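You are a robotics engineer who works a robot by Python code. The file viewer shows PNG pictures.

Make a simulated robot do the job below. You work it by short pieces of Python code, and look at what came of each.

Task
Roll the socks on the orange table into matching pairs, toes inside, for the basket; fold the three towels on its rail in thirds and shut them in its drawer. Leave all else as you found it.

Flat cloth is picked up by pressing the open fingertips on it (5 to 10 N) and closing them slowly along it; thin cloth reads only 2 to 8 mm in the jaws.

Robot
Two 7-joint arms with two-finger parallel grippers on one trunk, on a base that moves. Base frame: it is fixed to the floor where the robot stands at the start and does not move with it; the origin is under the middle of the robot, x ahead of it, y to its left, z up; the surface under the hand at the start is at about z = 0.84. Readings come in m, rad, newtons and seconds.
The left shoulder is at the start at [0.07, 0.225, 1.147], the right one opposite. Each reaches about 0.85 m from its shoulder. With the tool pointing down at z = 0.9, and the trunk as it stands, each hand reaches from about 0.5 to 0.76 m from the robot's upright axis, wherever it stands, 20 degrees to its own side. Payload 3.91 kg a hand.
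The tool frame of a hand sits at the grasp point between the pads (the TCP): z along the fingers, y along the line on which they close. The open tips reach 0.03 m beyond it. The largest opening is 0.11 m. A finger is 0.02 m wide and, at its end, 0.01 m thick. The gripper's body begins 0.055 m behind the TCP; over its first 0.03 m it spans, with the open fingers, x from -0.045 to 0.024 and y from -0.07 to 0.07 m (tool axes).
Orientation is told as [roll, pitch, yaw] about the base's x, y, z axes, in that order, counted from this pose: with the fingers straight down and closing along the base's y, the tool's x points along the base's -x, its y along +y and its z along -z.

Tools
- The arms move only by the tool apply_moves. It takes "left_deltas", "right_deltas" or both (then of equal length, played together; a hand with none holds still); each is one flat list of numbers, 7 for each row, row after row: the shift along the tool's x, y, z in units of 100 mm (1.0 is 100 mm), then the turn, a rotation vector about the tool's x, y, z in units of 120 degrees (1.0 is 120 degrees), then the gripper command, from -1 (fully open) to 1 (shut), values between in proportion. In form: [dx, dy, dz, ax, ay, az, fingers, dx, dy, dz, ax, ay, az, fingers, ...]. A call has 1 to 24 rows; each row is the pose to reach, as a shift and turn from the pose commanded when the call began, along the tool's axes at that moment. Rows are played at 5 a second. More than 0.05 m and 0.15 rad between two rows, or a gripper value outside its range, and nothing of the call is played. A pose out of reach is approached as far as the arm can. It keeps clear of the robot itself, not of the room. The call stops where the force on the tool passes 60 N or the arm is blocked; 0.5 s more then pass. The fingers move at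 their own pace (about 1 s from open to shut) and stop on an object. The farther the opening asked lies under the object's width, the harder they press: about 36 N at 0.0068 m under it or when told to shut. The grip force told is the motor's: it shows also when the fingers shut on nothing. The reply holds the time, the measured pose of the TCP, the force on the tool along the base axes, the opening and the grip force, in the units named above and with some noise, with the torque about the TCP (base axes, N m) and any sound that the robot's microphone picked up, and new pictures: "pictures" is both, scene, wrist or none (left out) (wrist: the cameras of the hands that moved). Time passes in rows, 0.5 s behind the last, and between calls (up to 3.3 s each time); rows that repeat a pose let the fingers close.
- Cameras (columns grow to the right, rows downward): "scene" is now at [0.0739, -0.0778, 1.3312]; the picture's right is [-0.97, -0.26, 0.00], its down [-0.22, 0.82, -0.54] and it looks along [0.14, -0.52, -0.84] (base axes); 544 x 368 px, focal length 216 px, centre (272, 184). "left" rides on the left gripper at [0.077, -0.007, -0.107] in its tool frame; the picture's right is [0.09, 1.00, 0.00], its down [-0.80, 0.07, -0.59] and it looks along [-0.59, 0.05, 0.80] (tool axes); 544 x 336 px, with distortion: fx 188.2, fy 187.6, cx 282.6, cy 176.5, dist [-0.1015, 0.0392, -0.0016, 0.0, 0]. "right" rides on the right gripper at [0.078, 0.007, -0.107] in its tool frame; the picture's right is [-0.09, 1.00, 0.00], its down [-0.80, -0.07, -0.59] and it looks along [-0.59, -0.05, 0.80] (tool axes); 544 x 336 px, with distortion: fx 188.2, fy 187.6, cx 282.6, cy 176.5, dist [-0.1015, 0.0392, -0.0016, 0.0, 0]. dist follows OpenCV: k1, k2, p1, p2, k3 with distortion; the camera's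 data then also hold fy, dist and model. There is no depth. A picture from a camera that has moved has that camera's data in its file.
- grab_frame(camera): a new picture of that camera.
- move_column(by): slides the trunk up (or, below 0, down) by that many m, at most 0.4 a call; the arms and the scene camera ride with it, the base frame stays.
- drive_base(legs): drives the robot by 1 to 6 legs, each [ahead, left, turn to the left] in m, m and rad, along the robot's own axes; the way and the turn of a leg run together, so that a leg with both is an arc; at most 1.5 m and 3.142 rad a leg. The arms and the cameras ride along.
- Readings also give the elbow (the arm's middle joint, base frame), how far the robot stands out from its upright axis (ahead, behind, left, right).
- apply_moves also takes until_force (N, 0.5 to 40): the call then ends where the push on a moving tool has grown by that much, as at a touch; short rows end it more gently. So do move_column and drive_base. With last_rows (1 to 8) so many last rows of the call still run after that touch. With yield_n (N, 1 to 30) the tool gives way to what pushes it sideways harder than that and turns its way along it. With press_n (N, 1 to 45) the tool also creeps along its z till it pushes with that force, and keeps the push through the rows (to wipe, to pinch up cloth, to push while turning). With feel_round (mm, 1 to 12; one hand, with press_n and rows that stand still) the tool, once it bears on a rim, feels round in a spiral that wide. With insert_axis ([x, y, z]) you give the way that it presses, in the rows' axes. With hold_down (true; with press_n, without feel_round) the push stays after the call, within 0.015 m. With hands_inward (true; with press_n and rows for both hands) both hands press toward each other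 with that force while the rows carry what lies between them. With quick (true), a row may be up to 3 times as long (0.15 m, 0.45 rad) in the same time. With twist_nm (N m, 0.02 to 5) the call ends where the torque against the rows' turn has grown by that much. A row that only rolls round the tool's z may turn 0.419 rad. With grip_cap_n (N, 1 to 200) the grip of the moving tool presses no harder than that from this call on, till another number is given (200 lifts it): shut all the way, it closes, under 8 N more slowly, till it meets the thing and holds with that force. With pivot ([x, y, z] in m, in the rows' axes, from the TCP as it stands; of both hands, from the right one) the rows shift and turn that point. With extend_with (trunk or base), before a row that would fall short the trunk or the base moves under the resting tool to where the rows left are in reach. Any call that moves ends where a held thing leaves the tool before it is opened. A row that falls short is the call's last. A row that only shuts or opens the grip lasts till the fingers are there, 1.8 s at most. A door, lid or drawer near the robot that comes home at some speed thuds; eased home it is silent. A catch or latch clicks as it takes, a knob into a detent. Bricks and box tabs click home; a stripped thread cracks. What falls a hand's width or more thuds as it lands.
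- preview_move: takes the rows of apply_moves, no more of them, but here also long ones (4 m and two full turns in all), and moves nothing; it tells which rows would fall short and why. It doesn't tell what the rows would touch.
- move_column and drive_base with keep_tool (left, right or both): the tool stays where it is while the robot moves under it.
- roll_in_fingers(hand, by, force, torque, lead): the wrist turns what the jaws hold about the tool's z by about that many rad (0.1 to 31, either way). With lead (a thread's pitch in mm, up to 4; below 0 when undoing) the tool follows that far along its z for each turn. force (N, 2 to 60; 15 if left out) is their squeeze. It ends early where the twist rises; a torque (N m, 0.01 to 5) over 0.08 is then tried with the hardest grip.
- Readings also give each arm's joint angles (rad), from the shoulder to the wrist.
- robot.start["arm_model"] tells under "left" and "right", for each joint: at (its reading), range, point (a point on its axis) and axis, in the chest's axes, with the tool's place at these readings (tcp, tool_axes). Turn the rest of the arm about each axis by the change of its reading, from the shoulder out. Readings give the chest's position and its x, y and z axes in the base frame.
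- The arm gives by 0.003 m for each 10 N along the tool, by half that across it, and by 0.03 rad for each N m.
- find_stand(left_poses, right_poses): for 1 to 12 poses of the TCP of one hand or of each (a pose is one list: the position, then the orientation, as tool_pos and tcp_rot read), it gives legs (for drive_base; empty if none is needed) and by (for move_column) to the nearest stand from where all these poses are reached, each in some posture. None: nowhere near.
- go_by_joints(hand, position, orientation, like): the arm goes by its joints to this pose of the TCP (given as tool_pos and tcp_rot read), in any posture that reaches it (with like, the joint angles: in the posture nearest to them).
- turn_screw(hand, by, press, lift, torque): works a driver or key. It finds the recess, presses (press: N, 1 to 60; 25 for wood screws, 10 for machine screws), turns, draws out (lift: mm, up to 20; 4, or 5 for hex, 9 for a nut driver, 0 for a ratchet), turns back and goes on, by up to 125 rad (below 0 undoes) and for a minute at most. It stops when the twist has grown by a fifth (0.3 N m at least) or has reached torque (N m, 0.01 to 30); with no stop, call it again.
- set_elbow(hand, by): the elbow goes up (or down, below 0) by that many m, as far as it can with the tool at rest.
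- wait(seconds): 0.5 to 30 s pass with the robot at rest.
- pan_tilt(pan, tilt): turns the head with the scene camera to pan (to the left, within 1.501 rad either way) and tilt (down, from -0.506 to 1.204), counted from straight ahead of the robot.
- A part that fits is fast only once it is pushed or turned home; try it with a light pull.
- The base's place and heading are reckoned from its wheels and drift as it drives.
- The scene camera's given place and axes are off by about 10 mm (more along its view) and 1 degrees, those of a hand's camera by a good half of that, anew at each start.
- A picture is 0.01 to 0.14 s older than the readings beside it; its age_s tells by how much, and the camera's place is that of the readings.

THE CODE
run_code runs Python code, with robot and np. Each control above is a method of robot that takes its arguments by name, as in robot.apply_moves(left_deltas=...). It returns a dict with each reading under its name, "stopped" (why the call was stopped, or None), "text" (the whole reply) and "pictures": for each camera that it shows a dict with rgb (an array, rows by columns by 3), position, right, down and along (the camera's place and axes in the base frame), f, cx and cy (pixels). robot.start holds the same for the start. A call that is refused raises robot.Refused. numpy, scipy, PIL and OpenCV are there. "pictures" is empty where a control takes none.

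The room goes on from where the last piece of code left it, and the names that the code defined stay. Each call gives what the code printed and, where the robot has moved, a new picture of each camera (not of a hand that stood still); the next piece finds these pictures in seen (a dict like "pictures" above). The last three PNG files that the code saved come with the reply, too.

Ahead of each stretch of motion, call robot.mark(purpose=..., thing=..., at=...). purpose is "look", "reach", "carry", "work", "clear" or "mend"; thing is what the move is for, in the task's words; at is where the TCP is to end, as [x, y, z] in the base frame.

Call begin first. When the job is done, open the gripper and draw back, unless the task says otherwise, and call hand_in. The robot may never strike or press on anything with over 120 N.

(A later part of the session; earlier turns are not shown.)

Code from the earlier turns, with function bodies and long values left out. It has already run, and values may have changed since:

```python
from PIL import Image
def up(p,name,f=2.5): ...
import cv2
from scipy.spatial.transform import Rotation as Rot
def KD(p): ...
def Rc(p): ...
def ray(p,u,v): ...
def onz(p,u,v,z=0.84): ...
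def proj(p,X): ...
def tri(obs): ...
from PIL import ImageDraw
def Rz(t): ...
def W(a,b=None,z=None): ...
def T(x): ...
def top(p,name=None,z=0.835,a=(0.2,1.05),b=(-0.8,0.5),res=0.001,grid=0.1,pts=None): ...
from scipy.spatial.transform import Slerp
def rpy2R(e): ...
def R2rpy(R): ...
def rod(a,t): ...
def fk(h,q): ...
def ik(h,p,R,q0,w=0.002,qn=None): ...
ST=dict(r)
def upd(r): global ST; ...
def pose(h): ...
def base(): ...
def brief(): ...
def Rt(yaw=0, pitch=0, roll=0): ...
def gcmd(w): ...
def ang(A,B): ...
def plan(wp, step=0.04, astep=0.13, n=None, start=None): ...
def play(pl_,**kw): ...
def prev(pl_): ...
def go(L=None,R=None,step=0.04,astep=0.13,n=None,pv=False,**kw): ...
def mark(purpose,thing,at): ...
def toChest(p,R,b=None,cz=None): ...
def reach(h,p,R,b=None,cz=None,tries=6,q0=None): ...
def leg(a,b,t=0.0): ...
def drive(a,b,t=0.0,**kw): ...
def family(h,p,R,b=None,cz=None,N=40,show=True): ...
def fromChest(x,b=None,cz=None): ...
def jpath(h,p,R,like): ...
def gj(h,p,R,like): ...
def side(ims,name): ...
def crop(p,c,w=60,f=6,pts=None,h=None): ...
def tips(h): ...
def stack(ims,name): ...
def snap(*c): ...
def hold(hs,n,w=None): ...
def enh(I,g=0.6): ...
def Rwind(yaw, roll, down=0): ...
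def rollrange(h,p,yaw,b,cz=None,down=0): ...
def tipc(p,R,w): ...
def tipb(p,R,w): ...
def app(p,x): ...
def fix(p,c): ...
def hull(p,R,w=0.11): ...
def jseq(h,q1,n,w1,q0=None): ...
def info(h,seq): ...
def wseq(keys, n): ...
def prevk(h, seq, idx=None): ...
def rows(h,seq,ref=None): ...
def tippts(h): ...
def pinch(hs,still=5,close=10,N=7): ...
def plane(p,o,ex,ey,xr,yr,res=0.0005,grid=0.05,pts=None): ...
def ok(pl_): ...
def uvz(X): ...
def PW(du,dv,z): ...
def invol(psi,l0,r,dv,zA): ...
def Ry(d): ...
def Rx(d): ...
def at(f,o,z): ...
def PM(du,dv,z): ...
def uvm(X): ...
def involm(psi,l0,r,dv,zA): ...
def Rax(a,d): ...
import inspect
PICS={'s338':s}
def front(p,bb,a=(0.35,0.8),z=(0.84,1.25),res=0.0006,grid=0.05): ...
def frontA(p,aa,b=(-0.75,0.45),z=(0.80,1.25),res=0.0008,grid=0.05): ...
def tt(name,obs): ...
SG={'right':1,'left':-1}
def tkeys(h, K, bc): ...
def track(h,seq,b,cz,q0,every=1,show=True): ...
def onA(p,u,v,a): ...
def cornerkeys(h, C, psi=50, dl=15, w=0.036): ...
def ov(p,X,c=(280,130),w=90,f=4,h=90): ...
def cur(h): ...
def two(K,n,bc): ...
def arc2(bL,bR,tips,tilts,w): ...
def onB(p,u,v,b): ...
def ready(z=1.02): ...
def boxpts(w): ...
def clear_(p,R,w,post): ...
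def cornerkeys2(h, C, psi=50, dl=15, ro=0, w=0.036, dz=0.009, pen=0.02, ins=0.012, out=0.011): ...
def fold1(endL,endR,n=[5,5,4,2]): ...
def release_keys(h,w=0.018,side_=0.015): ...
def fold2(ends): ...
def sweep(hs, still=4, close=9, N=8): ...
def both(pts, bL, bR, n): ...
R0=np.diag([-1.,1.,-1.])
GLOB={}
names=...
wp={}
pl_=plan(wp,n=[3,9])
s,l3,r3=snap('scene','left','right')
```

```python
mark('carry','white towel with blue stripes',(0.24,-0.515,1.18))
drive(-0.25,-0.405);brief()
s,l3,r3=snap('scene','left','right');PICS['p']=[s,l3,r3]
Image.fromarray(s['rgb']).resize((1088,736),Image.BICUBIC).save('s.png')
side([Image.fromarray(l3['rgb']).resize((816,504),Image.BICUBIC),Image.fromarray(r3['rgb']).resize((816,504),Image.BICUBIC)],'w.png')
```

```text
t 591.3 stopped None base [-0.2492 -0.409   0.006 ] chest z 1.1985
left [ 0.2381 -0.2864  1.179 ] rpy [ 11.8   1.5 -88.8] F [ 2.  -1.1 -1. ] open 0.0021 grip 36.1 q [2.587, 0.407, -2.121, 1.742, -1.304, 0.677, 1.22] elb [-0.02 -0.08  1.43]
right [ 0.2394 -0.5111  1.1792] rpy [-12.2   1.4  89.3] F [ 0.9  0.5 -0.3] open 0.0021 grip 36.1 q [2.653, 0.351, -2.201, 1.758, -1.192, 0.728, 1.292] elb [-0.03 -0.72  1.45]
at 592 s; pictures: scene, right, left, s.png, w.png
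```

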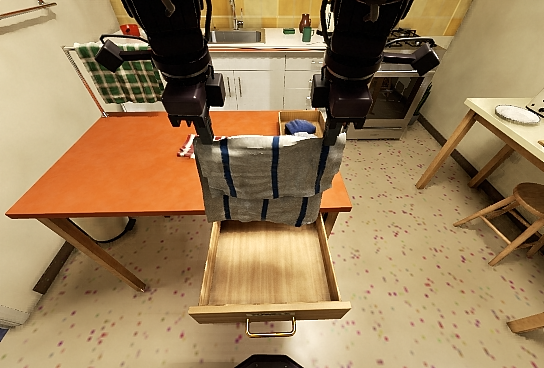

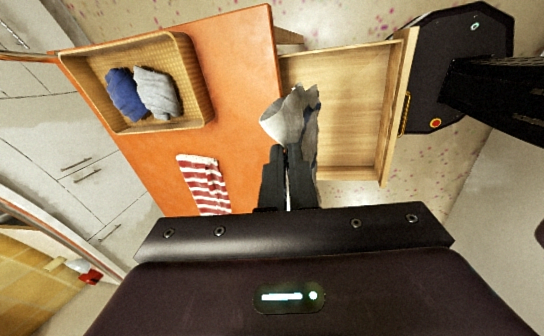

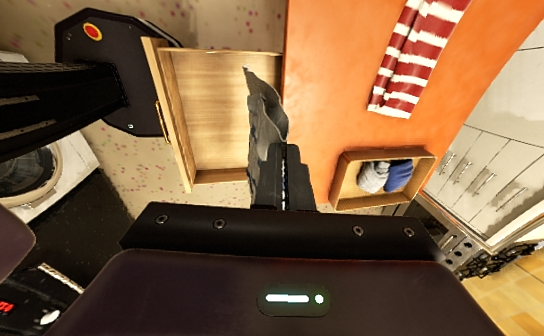

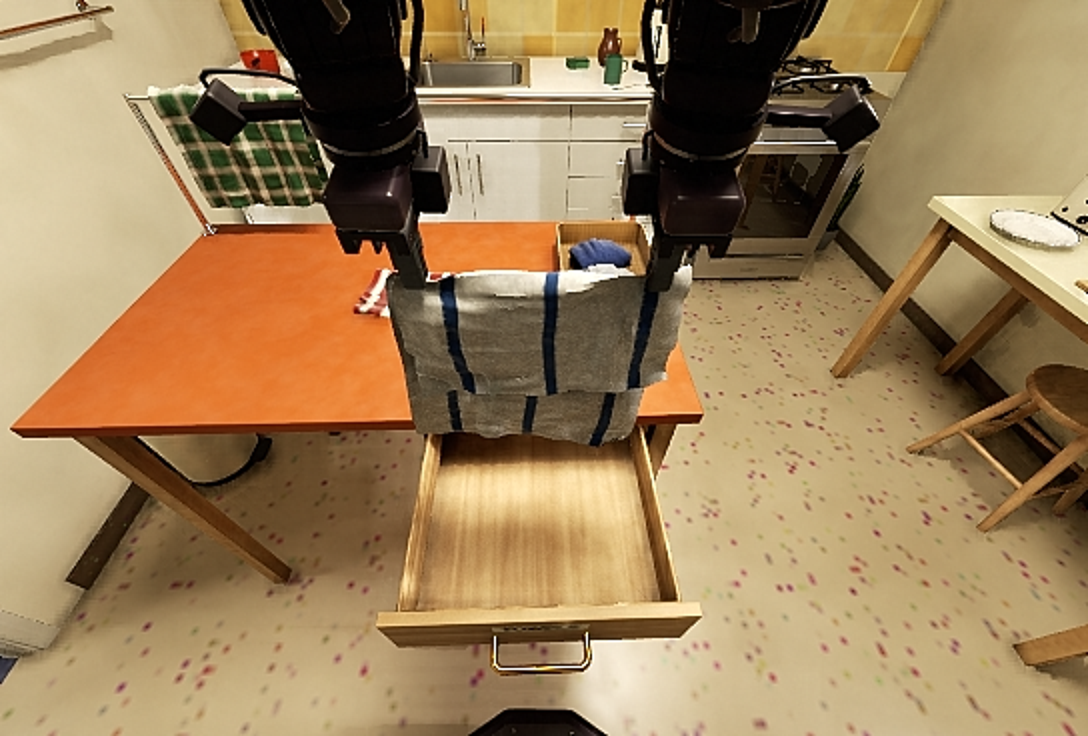

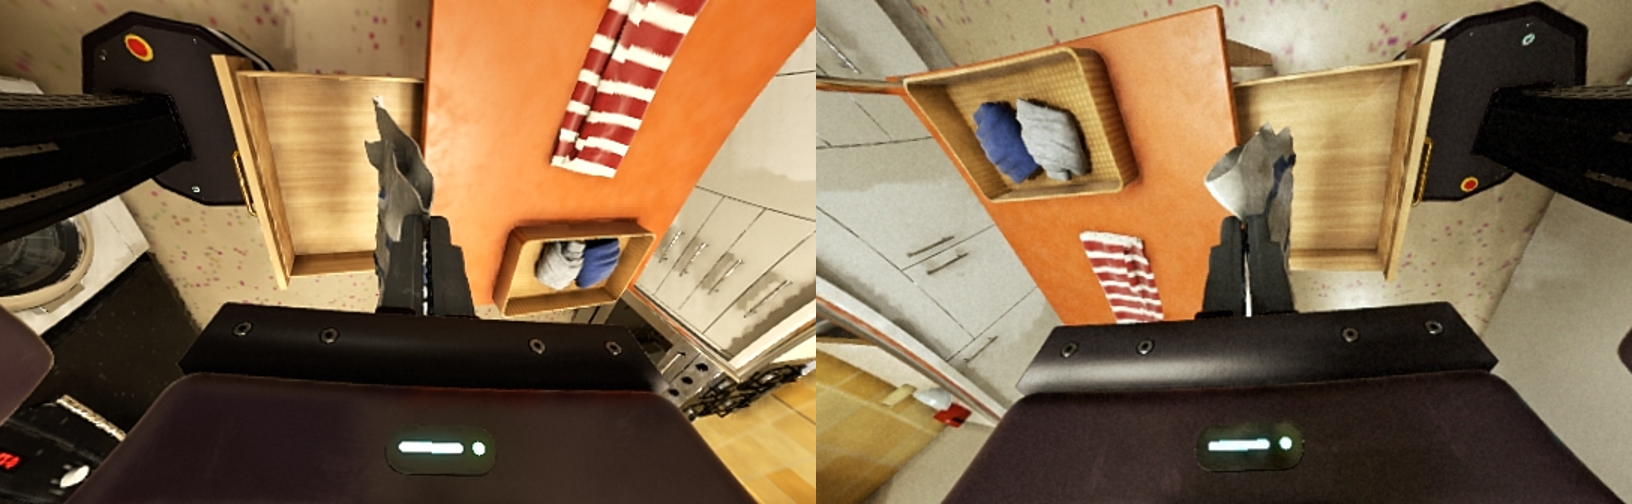

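```python
stack([crop(l3,(165,50),30,12,h=20),crop(l3,(200,178),30,12,h=20)])if False else None
side([crop(l3,(165,50),30,11,h=20),crop(r3,(375,175),30,11,h=20)],'f.png')
side([crop(l3,(200,178),30,11,h=20),crop(r3,(395,42),30,11,h=20)],'w.png')
side([crop(s,(205,305),25,12,h=22),crop(s,(335,303),25,12,h=22)],'s.png')
```

```text
at 592 s; pictures: f.png, w.png, s.png
```

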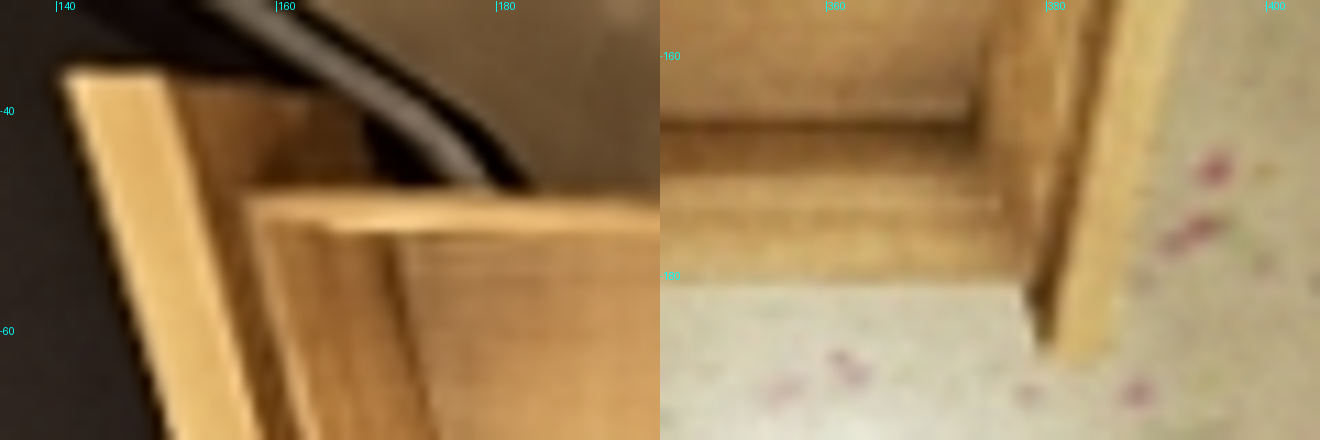

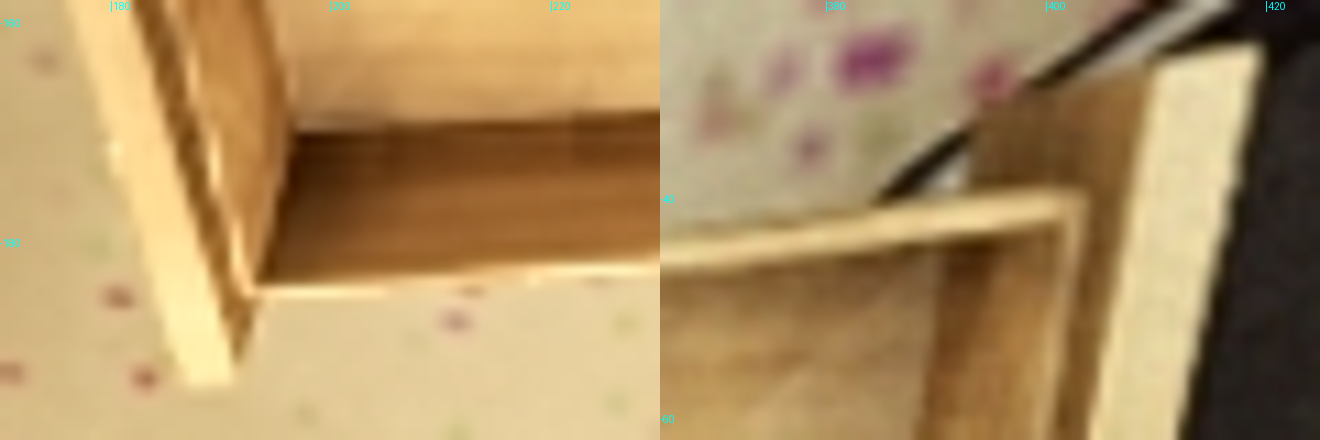

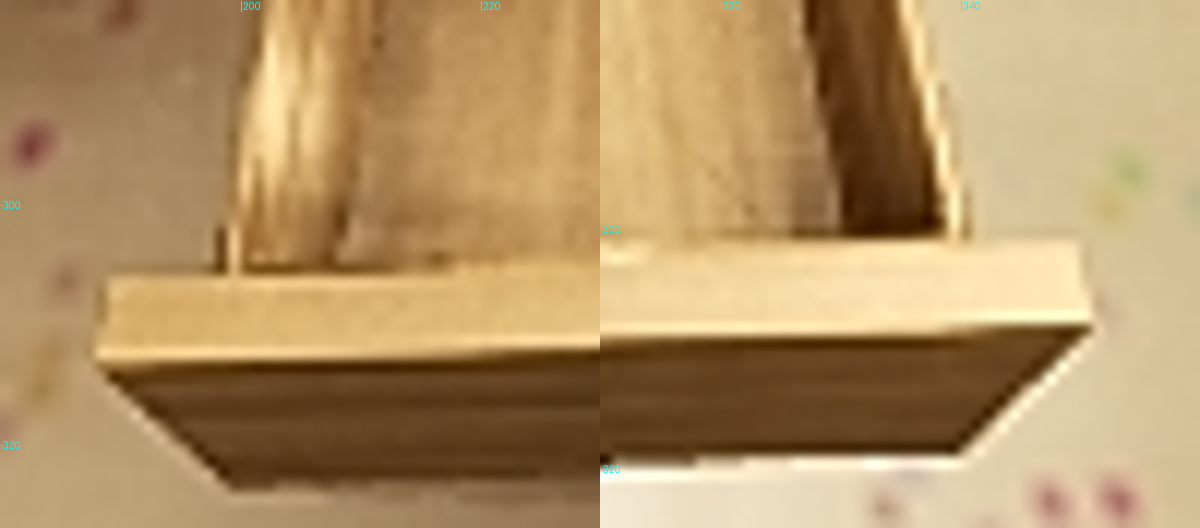

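```python
tt('panel L outer',[(l3,140.5,36.3),(r3,385,187.7),(s,188,313)])
tt('panel L inner',[(l3,149.5,36.5),(r3,380.7,187.5),(s,189,306)])
tt('panel R outer',[(l3,186.5,193),(r3,419.3,25.7),(s,351,307.7)])
tt('panel R inner',[(l3,191.3,192.7),(r3,409.7,27.5),(s,349.5,300.7)])
WL=tt('box L top inner',[(l3,159.5,50.5),(r3,378.5,179.5)])
WR=tt('box R top inner',[(l3,192.8,183.8),(r3,401,42)])
for z in (0.68,0.69,0.70,0.71):
    print(z,'floor R',np.round(T(onz(l3,196.7,169.7,z)),3),'floor L',np.round(T(onz(r3,373.7,166,z)),3),'scene L',np.round(T(onz(s,208,303,z)),3),'scene R',np.round(T(onz(s,329.7,298,z)),3))
print('table edge',[np.round(T(onz(*x,0.842)),3) for x in [(l3,287,10),(l3,283.5,100),(r3,271,5),(r3,280,95),(s,100,211),(s,340,207)]])
side([top(p_,z=0.785,a=(0.0,0.4),b=(-0.65,-0.15),res=0.001,grid=0.05) for p_ in (s,l3,r3)],'t.png')
```

```text
panel L outer [ 0.037 -0.21   0.797] [[6.3, 0.6], [3.9, 0.8], [0.1, -0.5]]
panel L inner [ 0.051 -0.209  0.797] [[5.4, 0.6], [3.2, 0.9], [0.3, -0.0]]
panel R outer [ 0.052 -0.602  0.804] [[2.0, -0.4], [4.1, -1.0], [-0.2, -0.1]]
panel R inner [ 0.067 -0.602  0.804] [[2.2, -0.3], [4.3, -1.0], [-0.4, -0.1]]
box L top inner [ 0.06  -0.231  0.786] [[4.9, 0.6], [3.1, 0.8]]
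box R top inner [ 0.073 -0.58   0.788] [[2.3, -0.4], [3.8, -0.3]]
0.68 floor R [ 0.059 -0.598  0.68 ] floor L [ 0.065 -0.216  0.68 ] scene L [ 0.089 -0.222  0.68 ] scene R [ 0.108 -0.586  0.68 ]
0.69 floor R [ 0.061 -0.592  0.69 ] floor L [ 0.068 -0.222  0.69 ] scene L [ 0.086 -0.225  0.69 ] scene R [ 0.105 -0.583  0.69 ]
0.7 floor R [ 0.064 -0.586  0.7  ] floor L [ 0.07  -0.228  0.7  ] scene L [ 0.084 -0.227  0.7  ] scene R [ 0.103 -0.581  0.7  ]
0.71 floor R [ 0.066 -0.579  0.71 ] floor L [ 0.072 -0.234  0.71 ] scene L [ 0.081 -0.23   0.71 ] scene R [ 0.1   -0.578  0.71 ]
table edge [array([ 0.303, -0.143,  0.842]), array([ 0.314, -0.308,  0.842]), array([ 0.33 , -0.663,  0.842]), array([ 0.332, -0.499,  0.842]), array([0.299, 0.126, 0.842]), array([ 0.329, -0.624,  0.842])]
at 592 s; pictures: t.png
```

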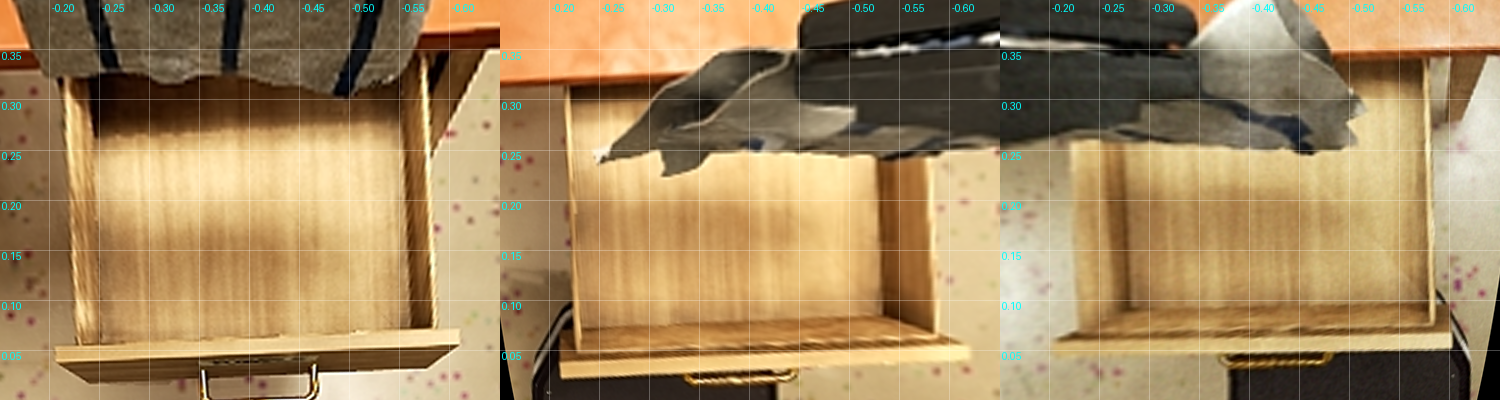

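```python
DO=np.array([0.067,-0.405,0.705]);DA=2.2
def dpt(d,e,hh): return DO+Rz(np.radians(DA))@np.array([d,e,hh])
def dco(p): return Rz(np.radians(-DA))@(np.array(p)-DO)
def dplan(pts,half,n):
    # pts: (d, centre e, height of the fingertips over the floor, tilt, opening)
    wp={}
    for h,yaw in (('left',270),('right',90)):
        wp[h]=[]
        for d,e,hh,t,g in pts:
            R=Rz(np.radians(DA))@Ry(-t)@Rt(yaw);wp[h].append((dpt(d,e-SG[h]*half,hh)-0.03*R[:,2],R,g))
    return plan(wp,n=n)
def dclear(pl_):
    o=[]
    for h,q in pl_.items():
        for p,R,g in q:
            X=(p+boxpts(max(g,0.003))@R.T-DO)@Rz(np.radians(DA));z=X[:,2]+DO[2]
            front=np.maximum(X[:,0],z-0.802);sid=np.maximum(0.174-np.abs(X[:,1]),z-0.789);tab=np.maximum(0.25-X[:,0],z-0.843)
            o.append([front.min(),sid.min(),tab.min(),X[:,2].min()])
    print('clearance front, sides, table, floor',np.round(np.min(o,0),3))
pl_=dplan([(0.085,-0.012,0.36,6,0),(0.062,-0.012,0.285,2,0),(0.085,-0.012,0.255,0,0),(0.235,-0.012,0.168,0,0)],0.111,[6,4,2,8])
info('left',pl_['left']);dclear(pl_)
if ok(pl_):
    mark('carry','white towel with blue stripes',pl_['right'][-1][0]); play(pl_); brief()
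s,l3,r3=snap('scene','left','right')
def dtop(p,hh=0.004,res=0.0007,d=(-0.03,0.33),e=(-0.2,0.2)):
    A=np.arange(d[1],d[0],-res);Bv=np.arange(e[1],e[0],-res);BB,AA=np.meshgrid(Bv,A)
    X=W(DO+np.stack([AA.ravel(),BB.ravel(),np.full(AA.size,hh)],1)@Rz(np.radians(DA)).T);uv=proj(p,X).astype(np.float32)-0.5
    I=Image.fromarray(cv2.remap(p['rgb'],uv[:,0].reshape(AA.shape),uv[:,1].reshape(AA.shape),cv2.INTER_CUBIC));dr=ImageDraw.Draw(I,'RGBA')
    for g in np.arange(0,d[1],0.05): y=(d[1]-g)/res;dr.line([(0,y),(I.width,y)],fill=(0,255,255,90));dr.text((2,y),f'{g:.2f}',fill=(0,0,255,255))
    for g in np.arange(-0.15,0.16,0.05): x=(e[1]-g)/res;dr.line([(x,0),(x,I.height)],fill=(0,255,255,90));dr.text((x+2,2),f'{g:.2f}',fill=(0,0,255,255))
    return I
side([dtop(p_) for p_ in (s,l3,r3)],'t.png')
```

```text
left 20 max step 0.025 max turn 0.018 lowest 0.873
clearance front, sides, table, floor [0.121 0.084 0.03  0.168]
t 597.8 stopped None base [-0.2491 -0.4091  0.008 ] chest z 1.1987
left [ 0.2992 -0.296   0.9019] rpy [ -0.2   0.2 -87.9] F [-0.   0.6 -1.2] open 0.0021 grip 36.1 q [1.906, 0.279, -2.213, 1.433, -1.07, 0.387, 1.176] elb [ 0.1  -0.11  1.28]
right [ 0.3081 -0.5183  0.9022] rpy [-0.1  0.  92.1] F [-0.  -1.9 -0.8] open 0.0021 grip 36.1 q [1.897, 0.302, -2.208, 1.414, -1.079, 0.38, 1.08] elb [ 0.1  -0.7   1.28]
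  >> left joints allow a turn about the tool's z of: [4.363, -1.92]
  >> right joints allow a turn about the tool's z of: [2.094, -4.189]
at 598 s; pictures: scene, right, left, t.png
```

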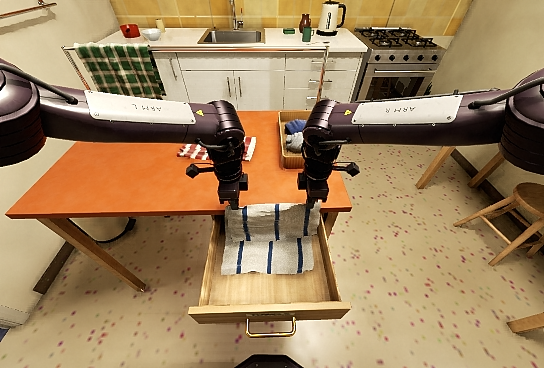

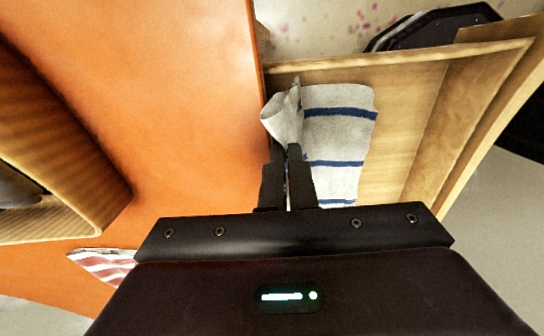

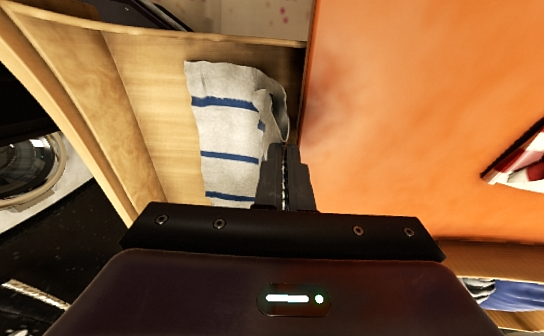

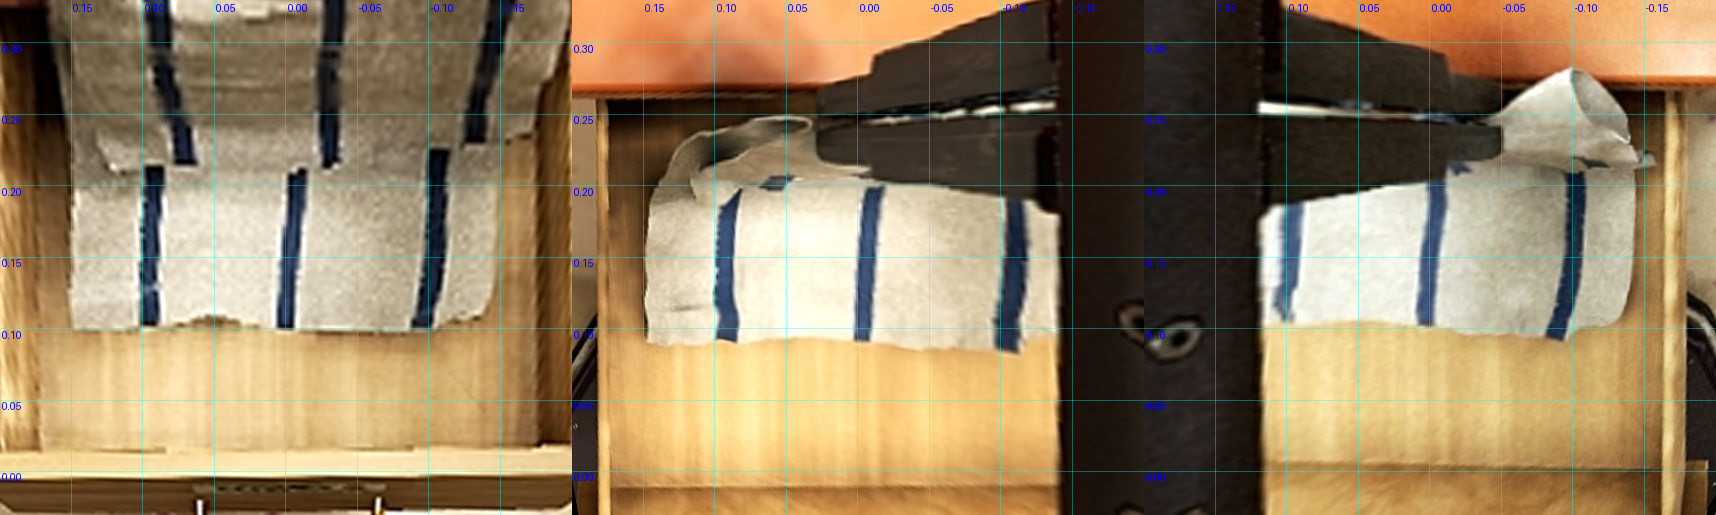

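```python
pl_=dplan([(0.229,0.003,0.146,0,0),(0.165,0.006,0.085,0,0),(0.104,0.008,0.03,0,0),(0.085,0.008,0.016,2,0)],0.111,[3,4,4,3])
info('left',pl_['left']);dclear(pl_)
if ok(pl_):
    mark('work','white towel with blue stripes',pl_['right'][-1][0]); play(pl_); brief()
s,l3,r3=snap('scene','left','right')
side([crop(l3,(330,130),110,4,h=70),crop(r3,(236,130),110,4,h=70)],'w.png')
```

```text
left 14 max step 0.026 max turn 0.012 lowest 0.721
clearance front, sides, table, floor [0.012 0.031 0.009 0.016]
t 602.4 stopped None base [-0.2492 -0.4091  0.008 ] chest z 1.1984
left [ 0.1472 -0.2843  0.7509] rpy [  1.8  -0.2 -87.8] F [0.1 0.8 0.3] open 0.0021 grip 36.4 q [1.525, 0.499, -2.159, 1.82, -0.97, -0.215, 1.306] elb [ 0.09 -0.05  1.18]
right [ 0.1542 -0.5048  0.7534] rpy [-2.   0.1 92.3] F [ 0.8 -1.7  4.2] open 0.0021 grip 36.5 q [1.545, 0.429, -2.169, 1.791, -0.969, -0.187, 1.29] elb [ 0.1  -0.74  1.18]
  >> left joints allow a turn about the tool's z of: [4.538, -1.92]
  >> right joints allow a turn about the tool's z of: [1.92, -4.538]
at 602 s; pictures: scene, right, left, w.png
```

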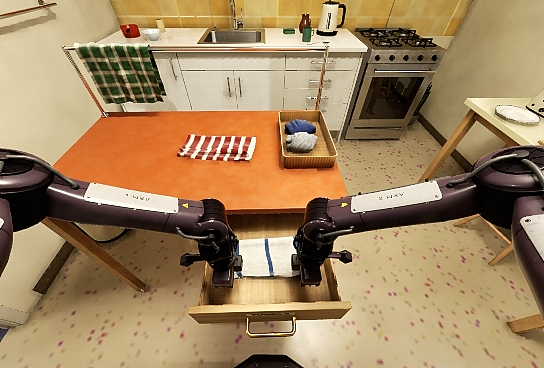

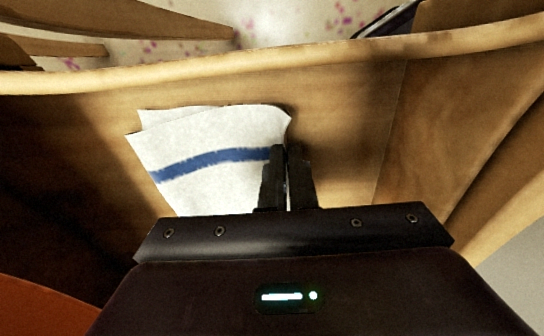

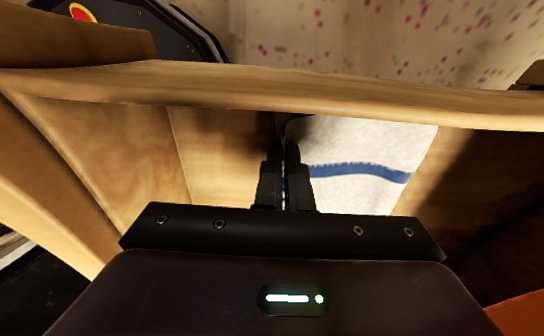

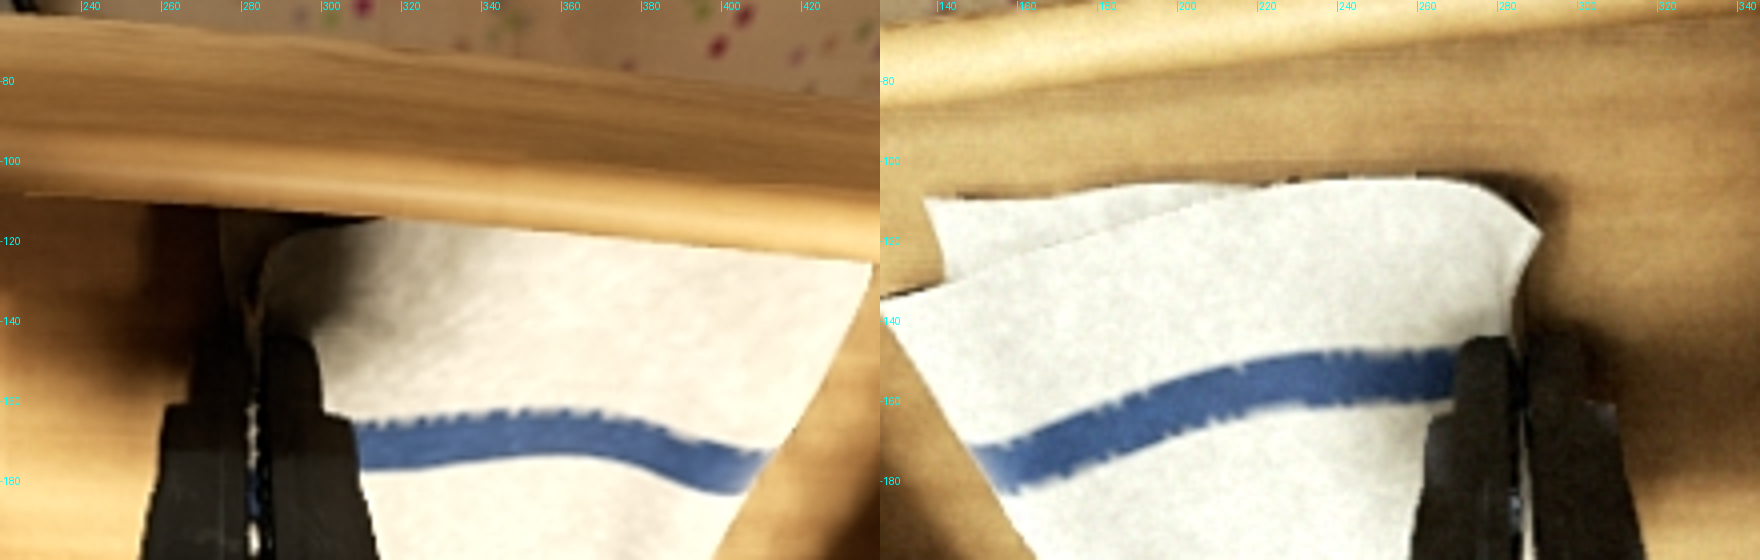

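```python
pl_=dplan([(0.084,0.008,0.022,2,0.018),(0.078,0.008,0.034,1,0.024),(0.085,0.008,0.09,0,0.03),(0.15,0.008,0.17,0,0.04),(0.30,0.008,0.215,0,0.045)],0.111,[3,2,2,4,5])
info('left',pl_['left']);dclear(pl_)
if ok(pl_):
    mark('clear','white towel with blue stripes',pl_['right'][10][0]); play({h:q[:11] for h,q in pl_.items()})
    PICS['q']=snap('scene','left','right')
    mark('reach','red striped towel',(0.66,-0.29,0.95)); play({h:q[11:] for h,q in pl_.items()}); brief()
s,l3,r3=snap('scene','left','right')
side([dtop(p_,0.018) for p_ in (s,PICS['q'][1],PICS['q'][2])],'t.png')
side([crop(PICS['q'][1],(283,110),70,5,h=70),crop(PICS['q'][2],(283,110),70,5,h=70)],'w.png')
```

```text
left 16 max step 0.037 max turn 0.009 lowest 0.721
clearance front, sides, table, floor [0.011 0.031 0.046 0.016]
t 609.2 stopped None base [-0.2492 -0.4091  0.008 ] chest z 1.1984
left [ 0.3633 -0.2748  0.9497] rpy [ -0.3   0.2 -87.8] F [-0.6 -0.  -2.5] open 0.0433 grip 0.0 q [1.869, 0.194, -2.149, 1.051, -1.262, 0.506, 0.88] elb [ 0.11 -0.14  1.28]
right [ 0.3714 -0.4963  0.9499] rpy [-0.2 -0.1 91.9] F [ 1.  -0.8 -0.5] open 0.0448 grip 0.0 q [1.831, 0.11, -2.103, 0.951, -1.295, 0.494, 0.819] elb [ 0.12 -0.64  1.27]
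  >> left joints allow a turn about the tool's z of: [4.189, -2.269]
  >> right joints allow a turn about the tool's z of: [2.269, -4.189]
at 609 s; pictures: scene, right, left, t.png, w.png
```

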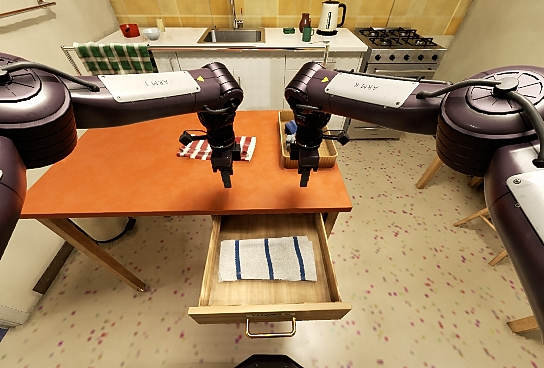

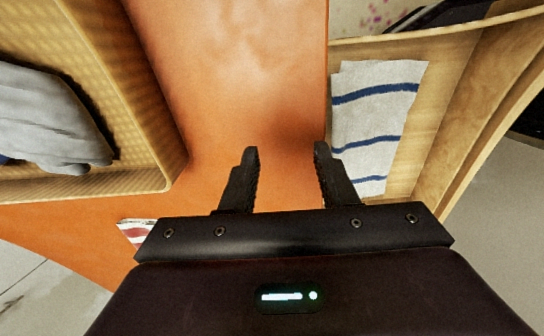

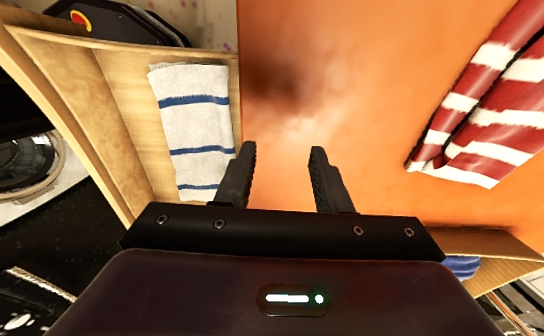

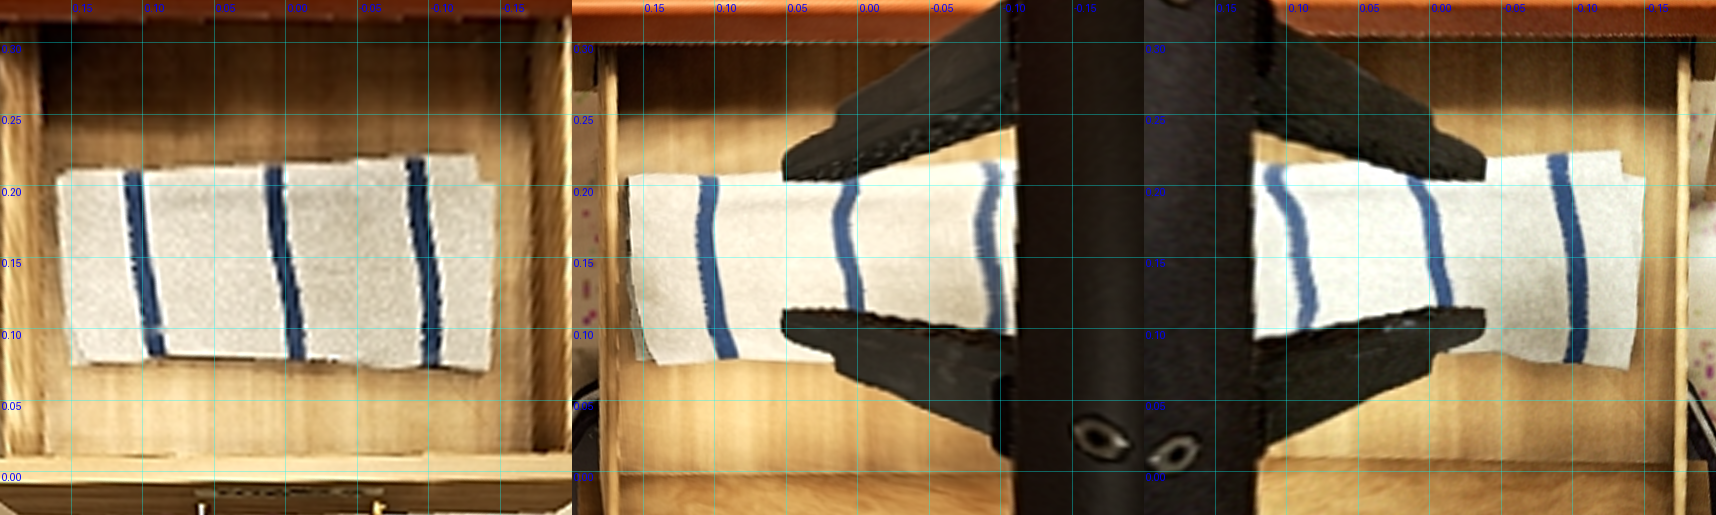

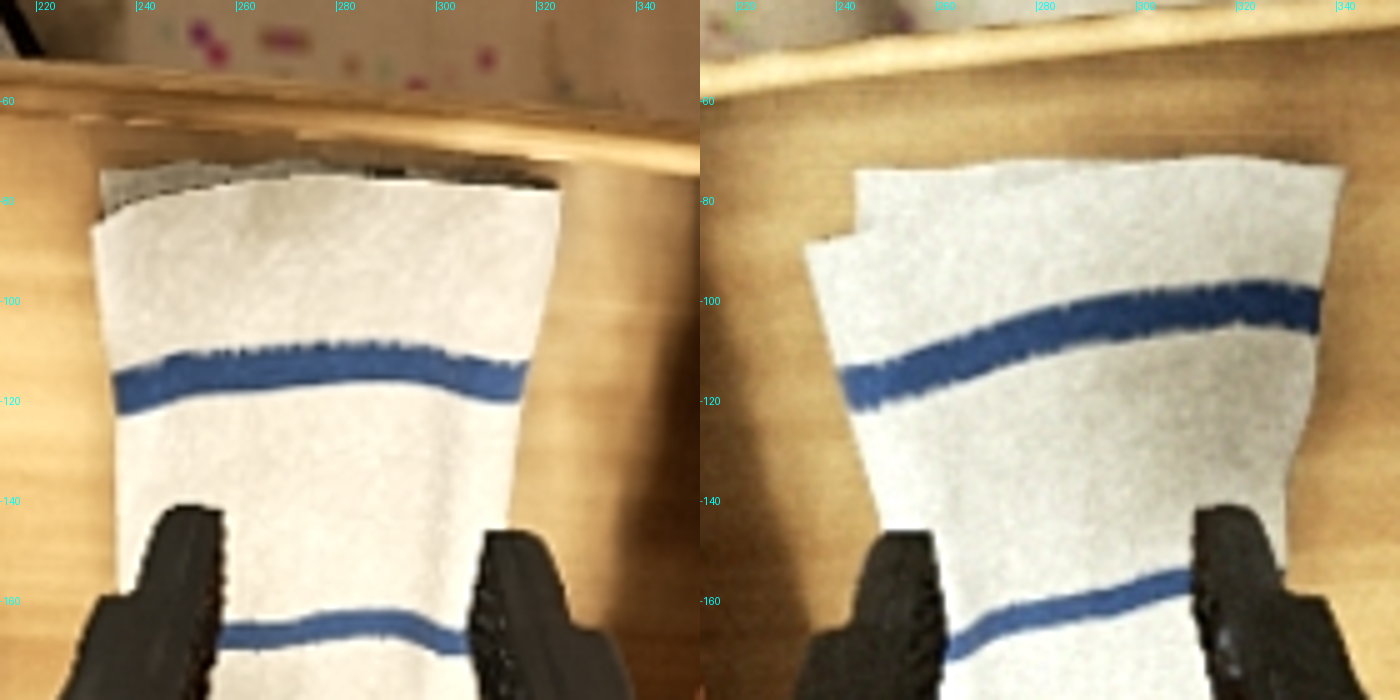

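```python
mark('reach','red striped towel',(0.68,-0.29,0.915))
drive(0.062,-0.10);brief()
s,=snap('scene')
pl_=plan({'left':[((0.68,-0.078,0.92),Ry(3)@Rt(268),0.048)],'right':[((0.672,-0.288,0.92),Ry(3)@Rt(88),0.048)]},n=[5])
if ok(pl_): play(pl_);brief()
s2,l3,r3=snap('scene','left','right')
side([top(p_,z=0.849,a=(0.5,0.78),b=(-0.37,0.02),res=0.0007,grid=0.05) for p_ in (s,l3,r3)],'t.png')
side([crop(l3,(240,120),80,5,h=50),crop(r3,(326,120),80,5,h=50)],'w.png')
```

```text
t 612.7 stopped None base [ 0.0574 -0.1054  0.018 ] chest z 1.1984
left [0.6724 0.0307 0.9496] rpy [ -0.4   0.2 -87.6] F [-0.3 -0.  -0.8] open 0.0433 grip 0.0 q [1.869, 0.194, -2.149, 1.051, -1.262, 0.506, 0.88] elb [0.41 0.17 1.28]
right [ 0.6812 -0.1907  0.9499] rpy [-0.1  0.  92.1] F [ 0.4 -1.4 -0.8] open 0.0448 grip 0.0 q [1.831, 0.106, -2.107, 0.948, -1.297, 0.497, 0.817] elb [ 0.43 -0.34  1.27]
t 614.8 stopped None base [ 0.0574 -0.1053  0.018 ] chest z 1.1979
left [ 0.6817 -0.0803  0.9199] rpy [ -3.1  -0.1 -92.1] F [0.5 1.2 0.5] open 0.0464 grip 0.1 q [1.73, -0.246, -2.353, 0.578, -1.237, 0.799, 0.831] elb [0.41 0.04 1.23]
right [ 0.6715 -0.289   0.9208] rpy [ 3.2 -0.2 88. ] F [ 0.6 -1.7 -0.2] open 0.0479 grip 0.0 q [1.801, 0.323, -2.131, 1.033, -1.295, 0.468, 0.747] elb [ 0.42 -0.4   1.25]
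  >> left joints allow a turn about the tool's z of: [4.189, -0.873]
  >> right joints allow a turn about the tool's z of: [2.269, -4.014]
at 615 s; pictures: scene, right, left, t.png, w.png
```

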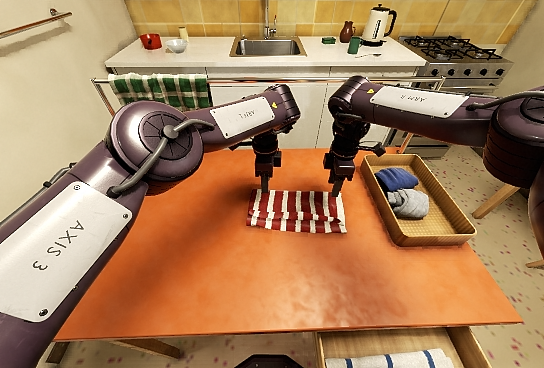

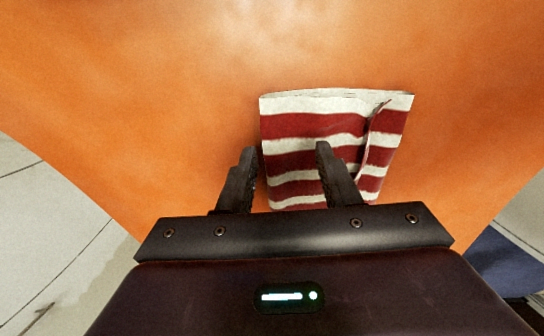

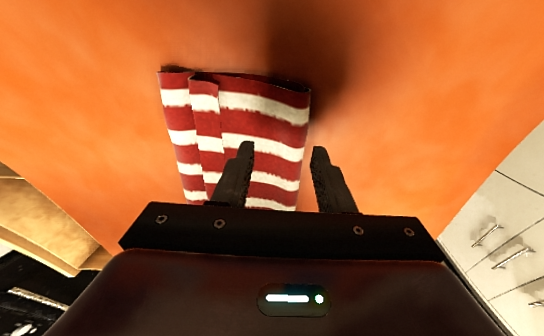

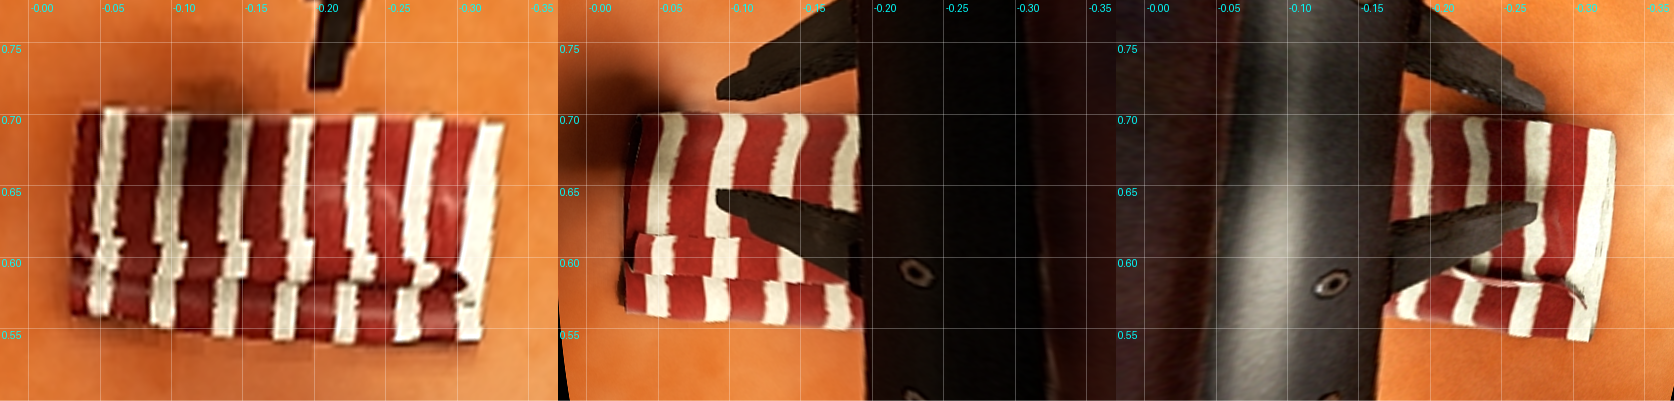

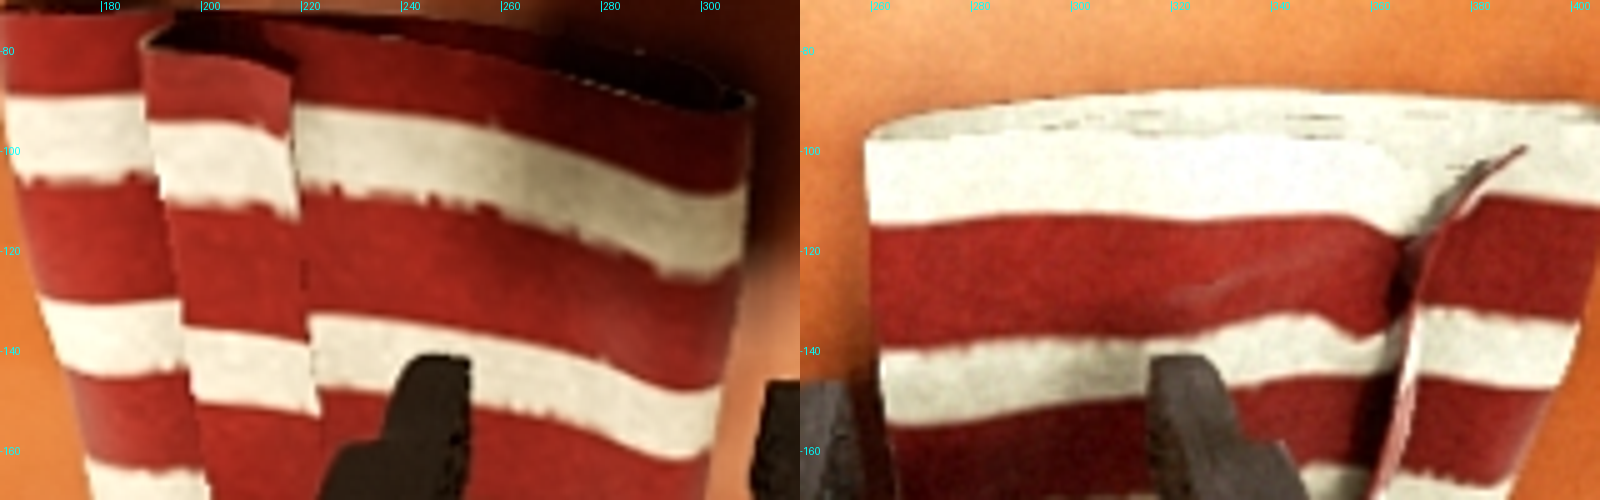

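```python
pl_=plan({'left':[((0.6835,-0.075,0.882),Ry(3)@Rt(268),0.051)],'right':[((0.6755,-0.291,0.882),Ry(3)@Rt(88),0.051)]},n=[3])
if ok(pl_):
    play(pl_); mark('work','red striped towel',(0.652,-0.291,0.874))
    sweep(['left','right'],still=4,close=10);brief()
s,l3,r3=snap('scene','left','right')
side([crop(l3,(275,130),55,7,h=45),crop(r3,(291,130),55,7,h=45)],'w.png')
```

```text
t 621.0 stopped None base [ 0.0574 -0.1053  0.018 ] chest z 1.1979
left [ 0.6561 -0.0714  0.8725] rpy [ -2.6  -0.1 -91.7] F [ 3.  -1.2  6.1] open 0.0042 grip 35.6 q [1.682, -0.091, -2.182, 0.819, -1.192, 0.532, 0.923] elb [0.42 0.08 1.22]
right [ 0.6513 -0.2894  0.8723] rpy [ 2.6  0.2 87.9] F [ 3.  -0.3  8.2] open 0.0084 grip 36.6 q [1.719, 0.386, -2.1, 1.134, -1.223, 0.347, 0.813] elb [ 0.42 -0.42  1.23]
  >> left joints allow a turn about the tool's z of: [4.189, -2.269]
  >> right joints allow a turn about the tool's z of: [2.269, -4.014]
at 621 s; pictures: scene, right, left, w.png
```

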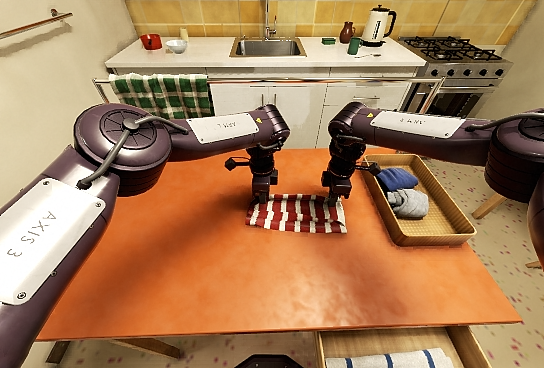

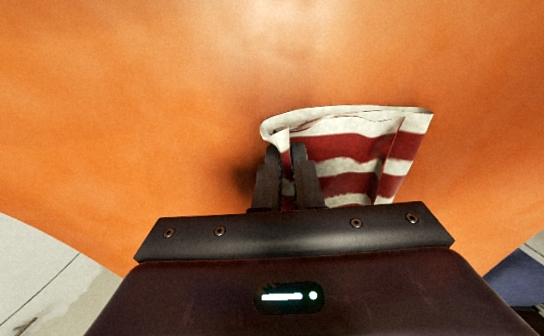

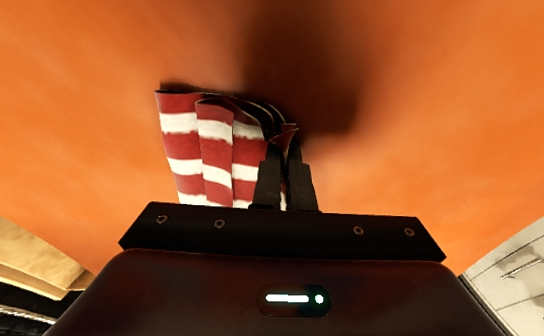

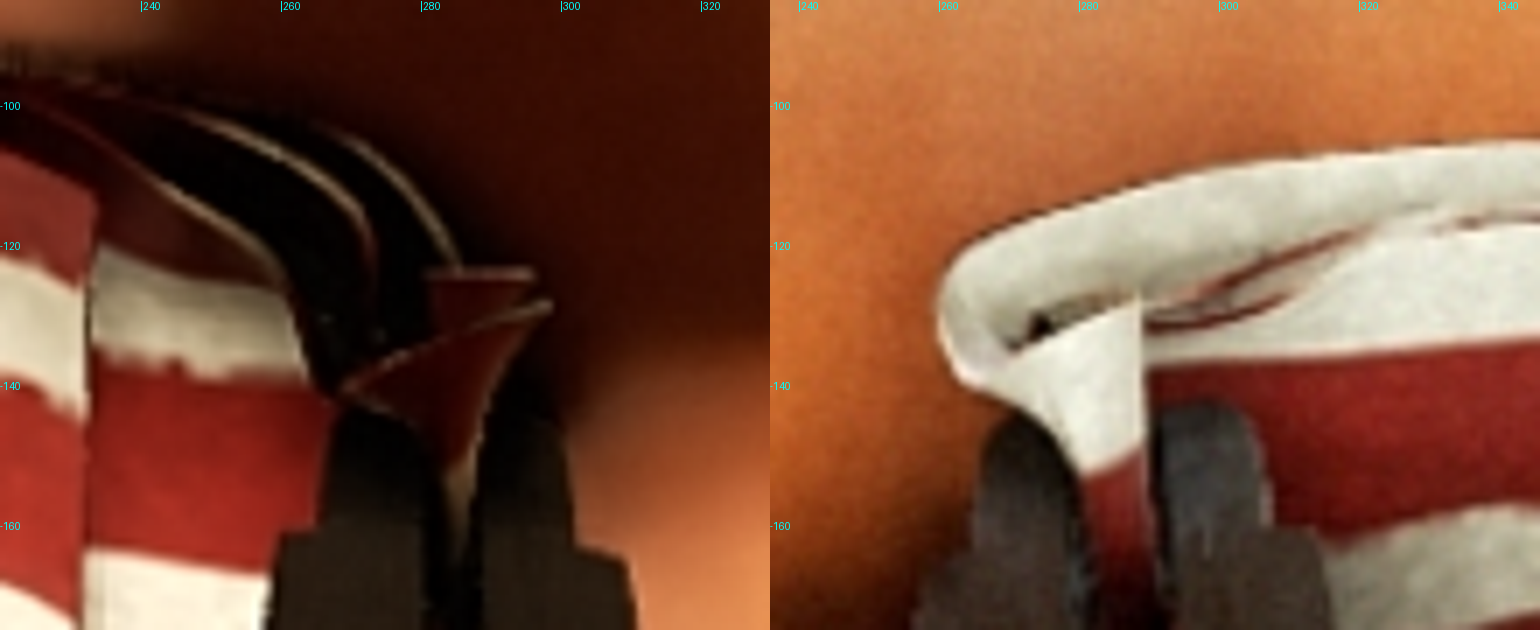

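```python
pl_=plan({'left':[((0.652,-0.071,0.90),Rt(269),0),((0.61,-0.055,0.985),Rt(270),0),((0.55,-0.01,1.04),Rt(271),0)],
          'right':[((0.648,-0.289,0.90),Rt(89),0),((0.61,-0.273,0.985),Rt(90),0),((0.553,-0.229,1.04),Rt(91),0)]},n=[3,5,4])
if ok(pl_):
    mark('carry','red striped towel',(0.553,-0.229,1.04)); play(pl_); brief()
s,l3,r3=snap('scene','left','right')
side([crop(s,(275,190),80,5,h=50),crop(l3,(283,115),50,5,h=50),crop(r3,(283,115),50,5,h=50)],'w.png')
```

```text
t 624.5 stopped None base [ 0.0574 -0.1053  0.018 ] chest z 1.1986
left [ 0.5487 -0.0084  1.036 ] rpy [ -0.1   0.1 -89.5] F [ 0.6  1.2 -0.9] open 0.004 grip 36.2 q [2.203, 0.37, -2.073, 1.702, -1.246, 0.543, 1.271] elb [0.36 0.22 1.36]
right [ 0.5515 -0.2286  1.037 ] rpy [ 0.3 -0.1 91.2] F [ 1.9 -0.  -2.4] open 0.0032 grip 36.2 q [2.224, 0.478, -2.107, 1.744, -1.271, 0.529, 1.182] elb [ 0.36 -0.45  1.36]
  >> left joints allow a turn about the tool's z of: [4.538, -1.745]
  >> right joints allow a turn about the tool's z of: [1.745, -4.363]
at 625 s; pictures: scene, right, left, w.png
```

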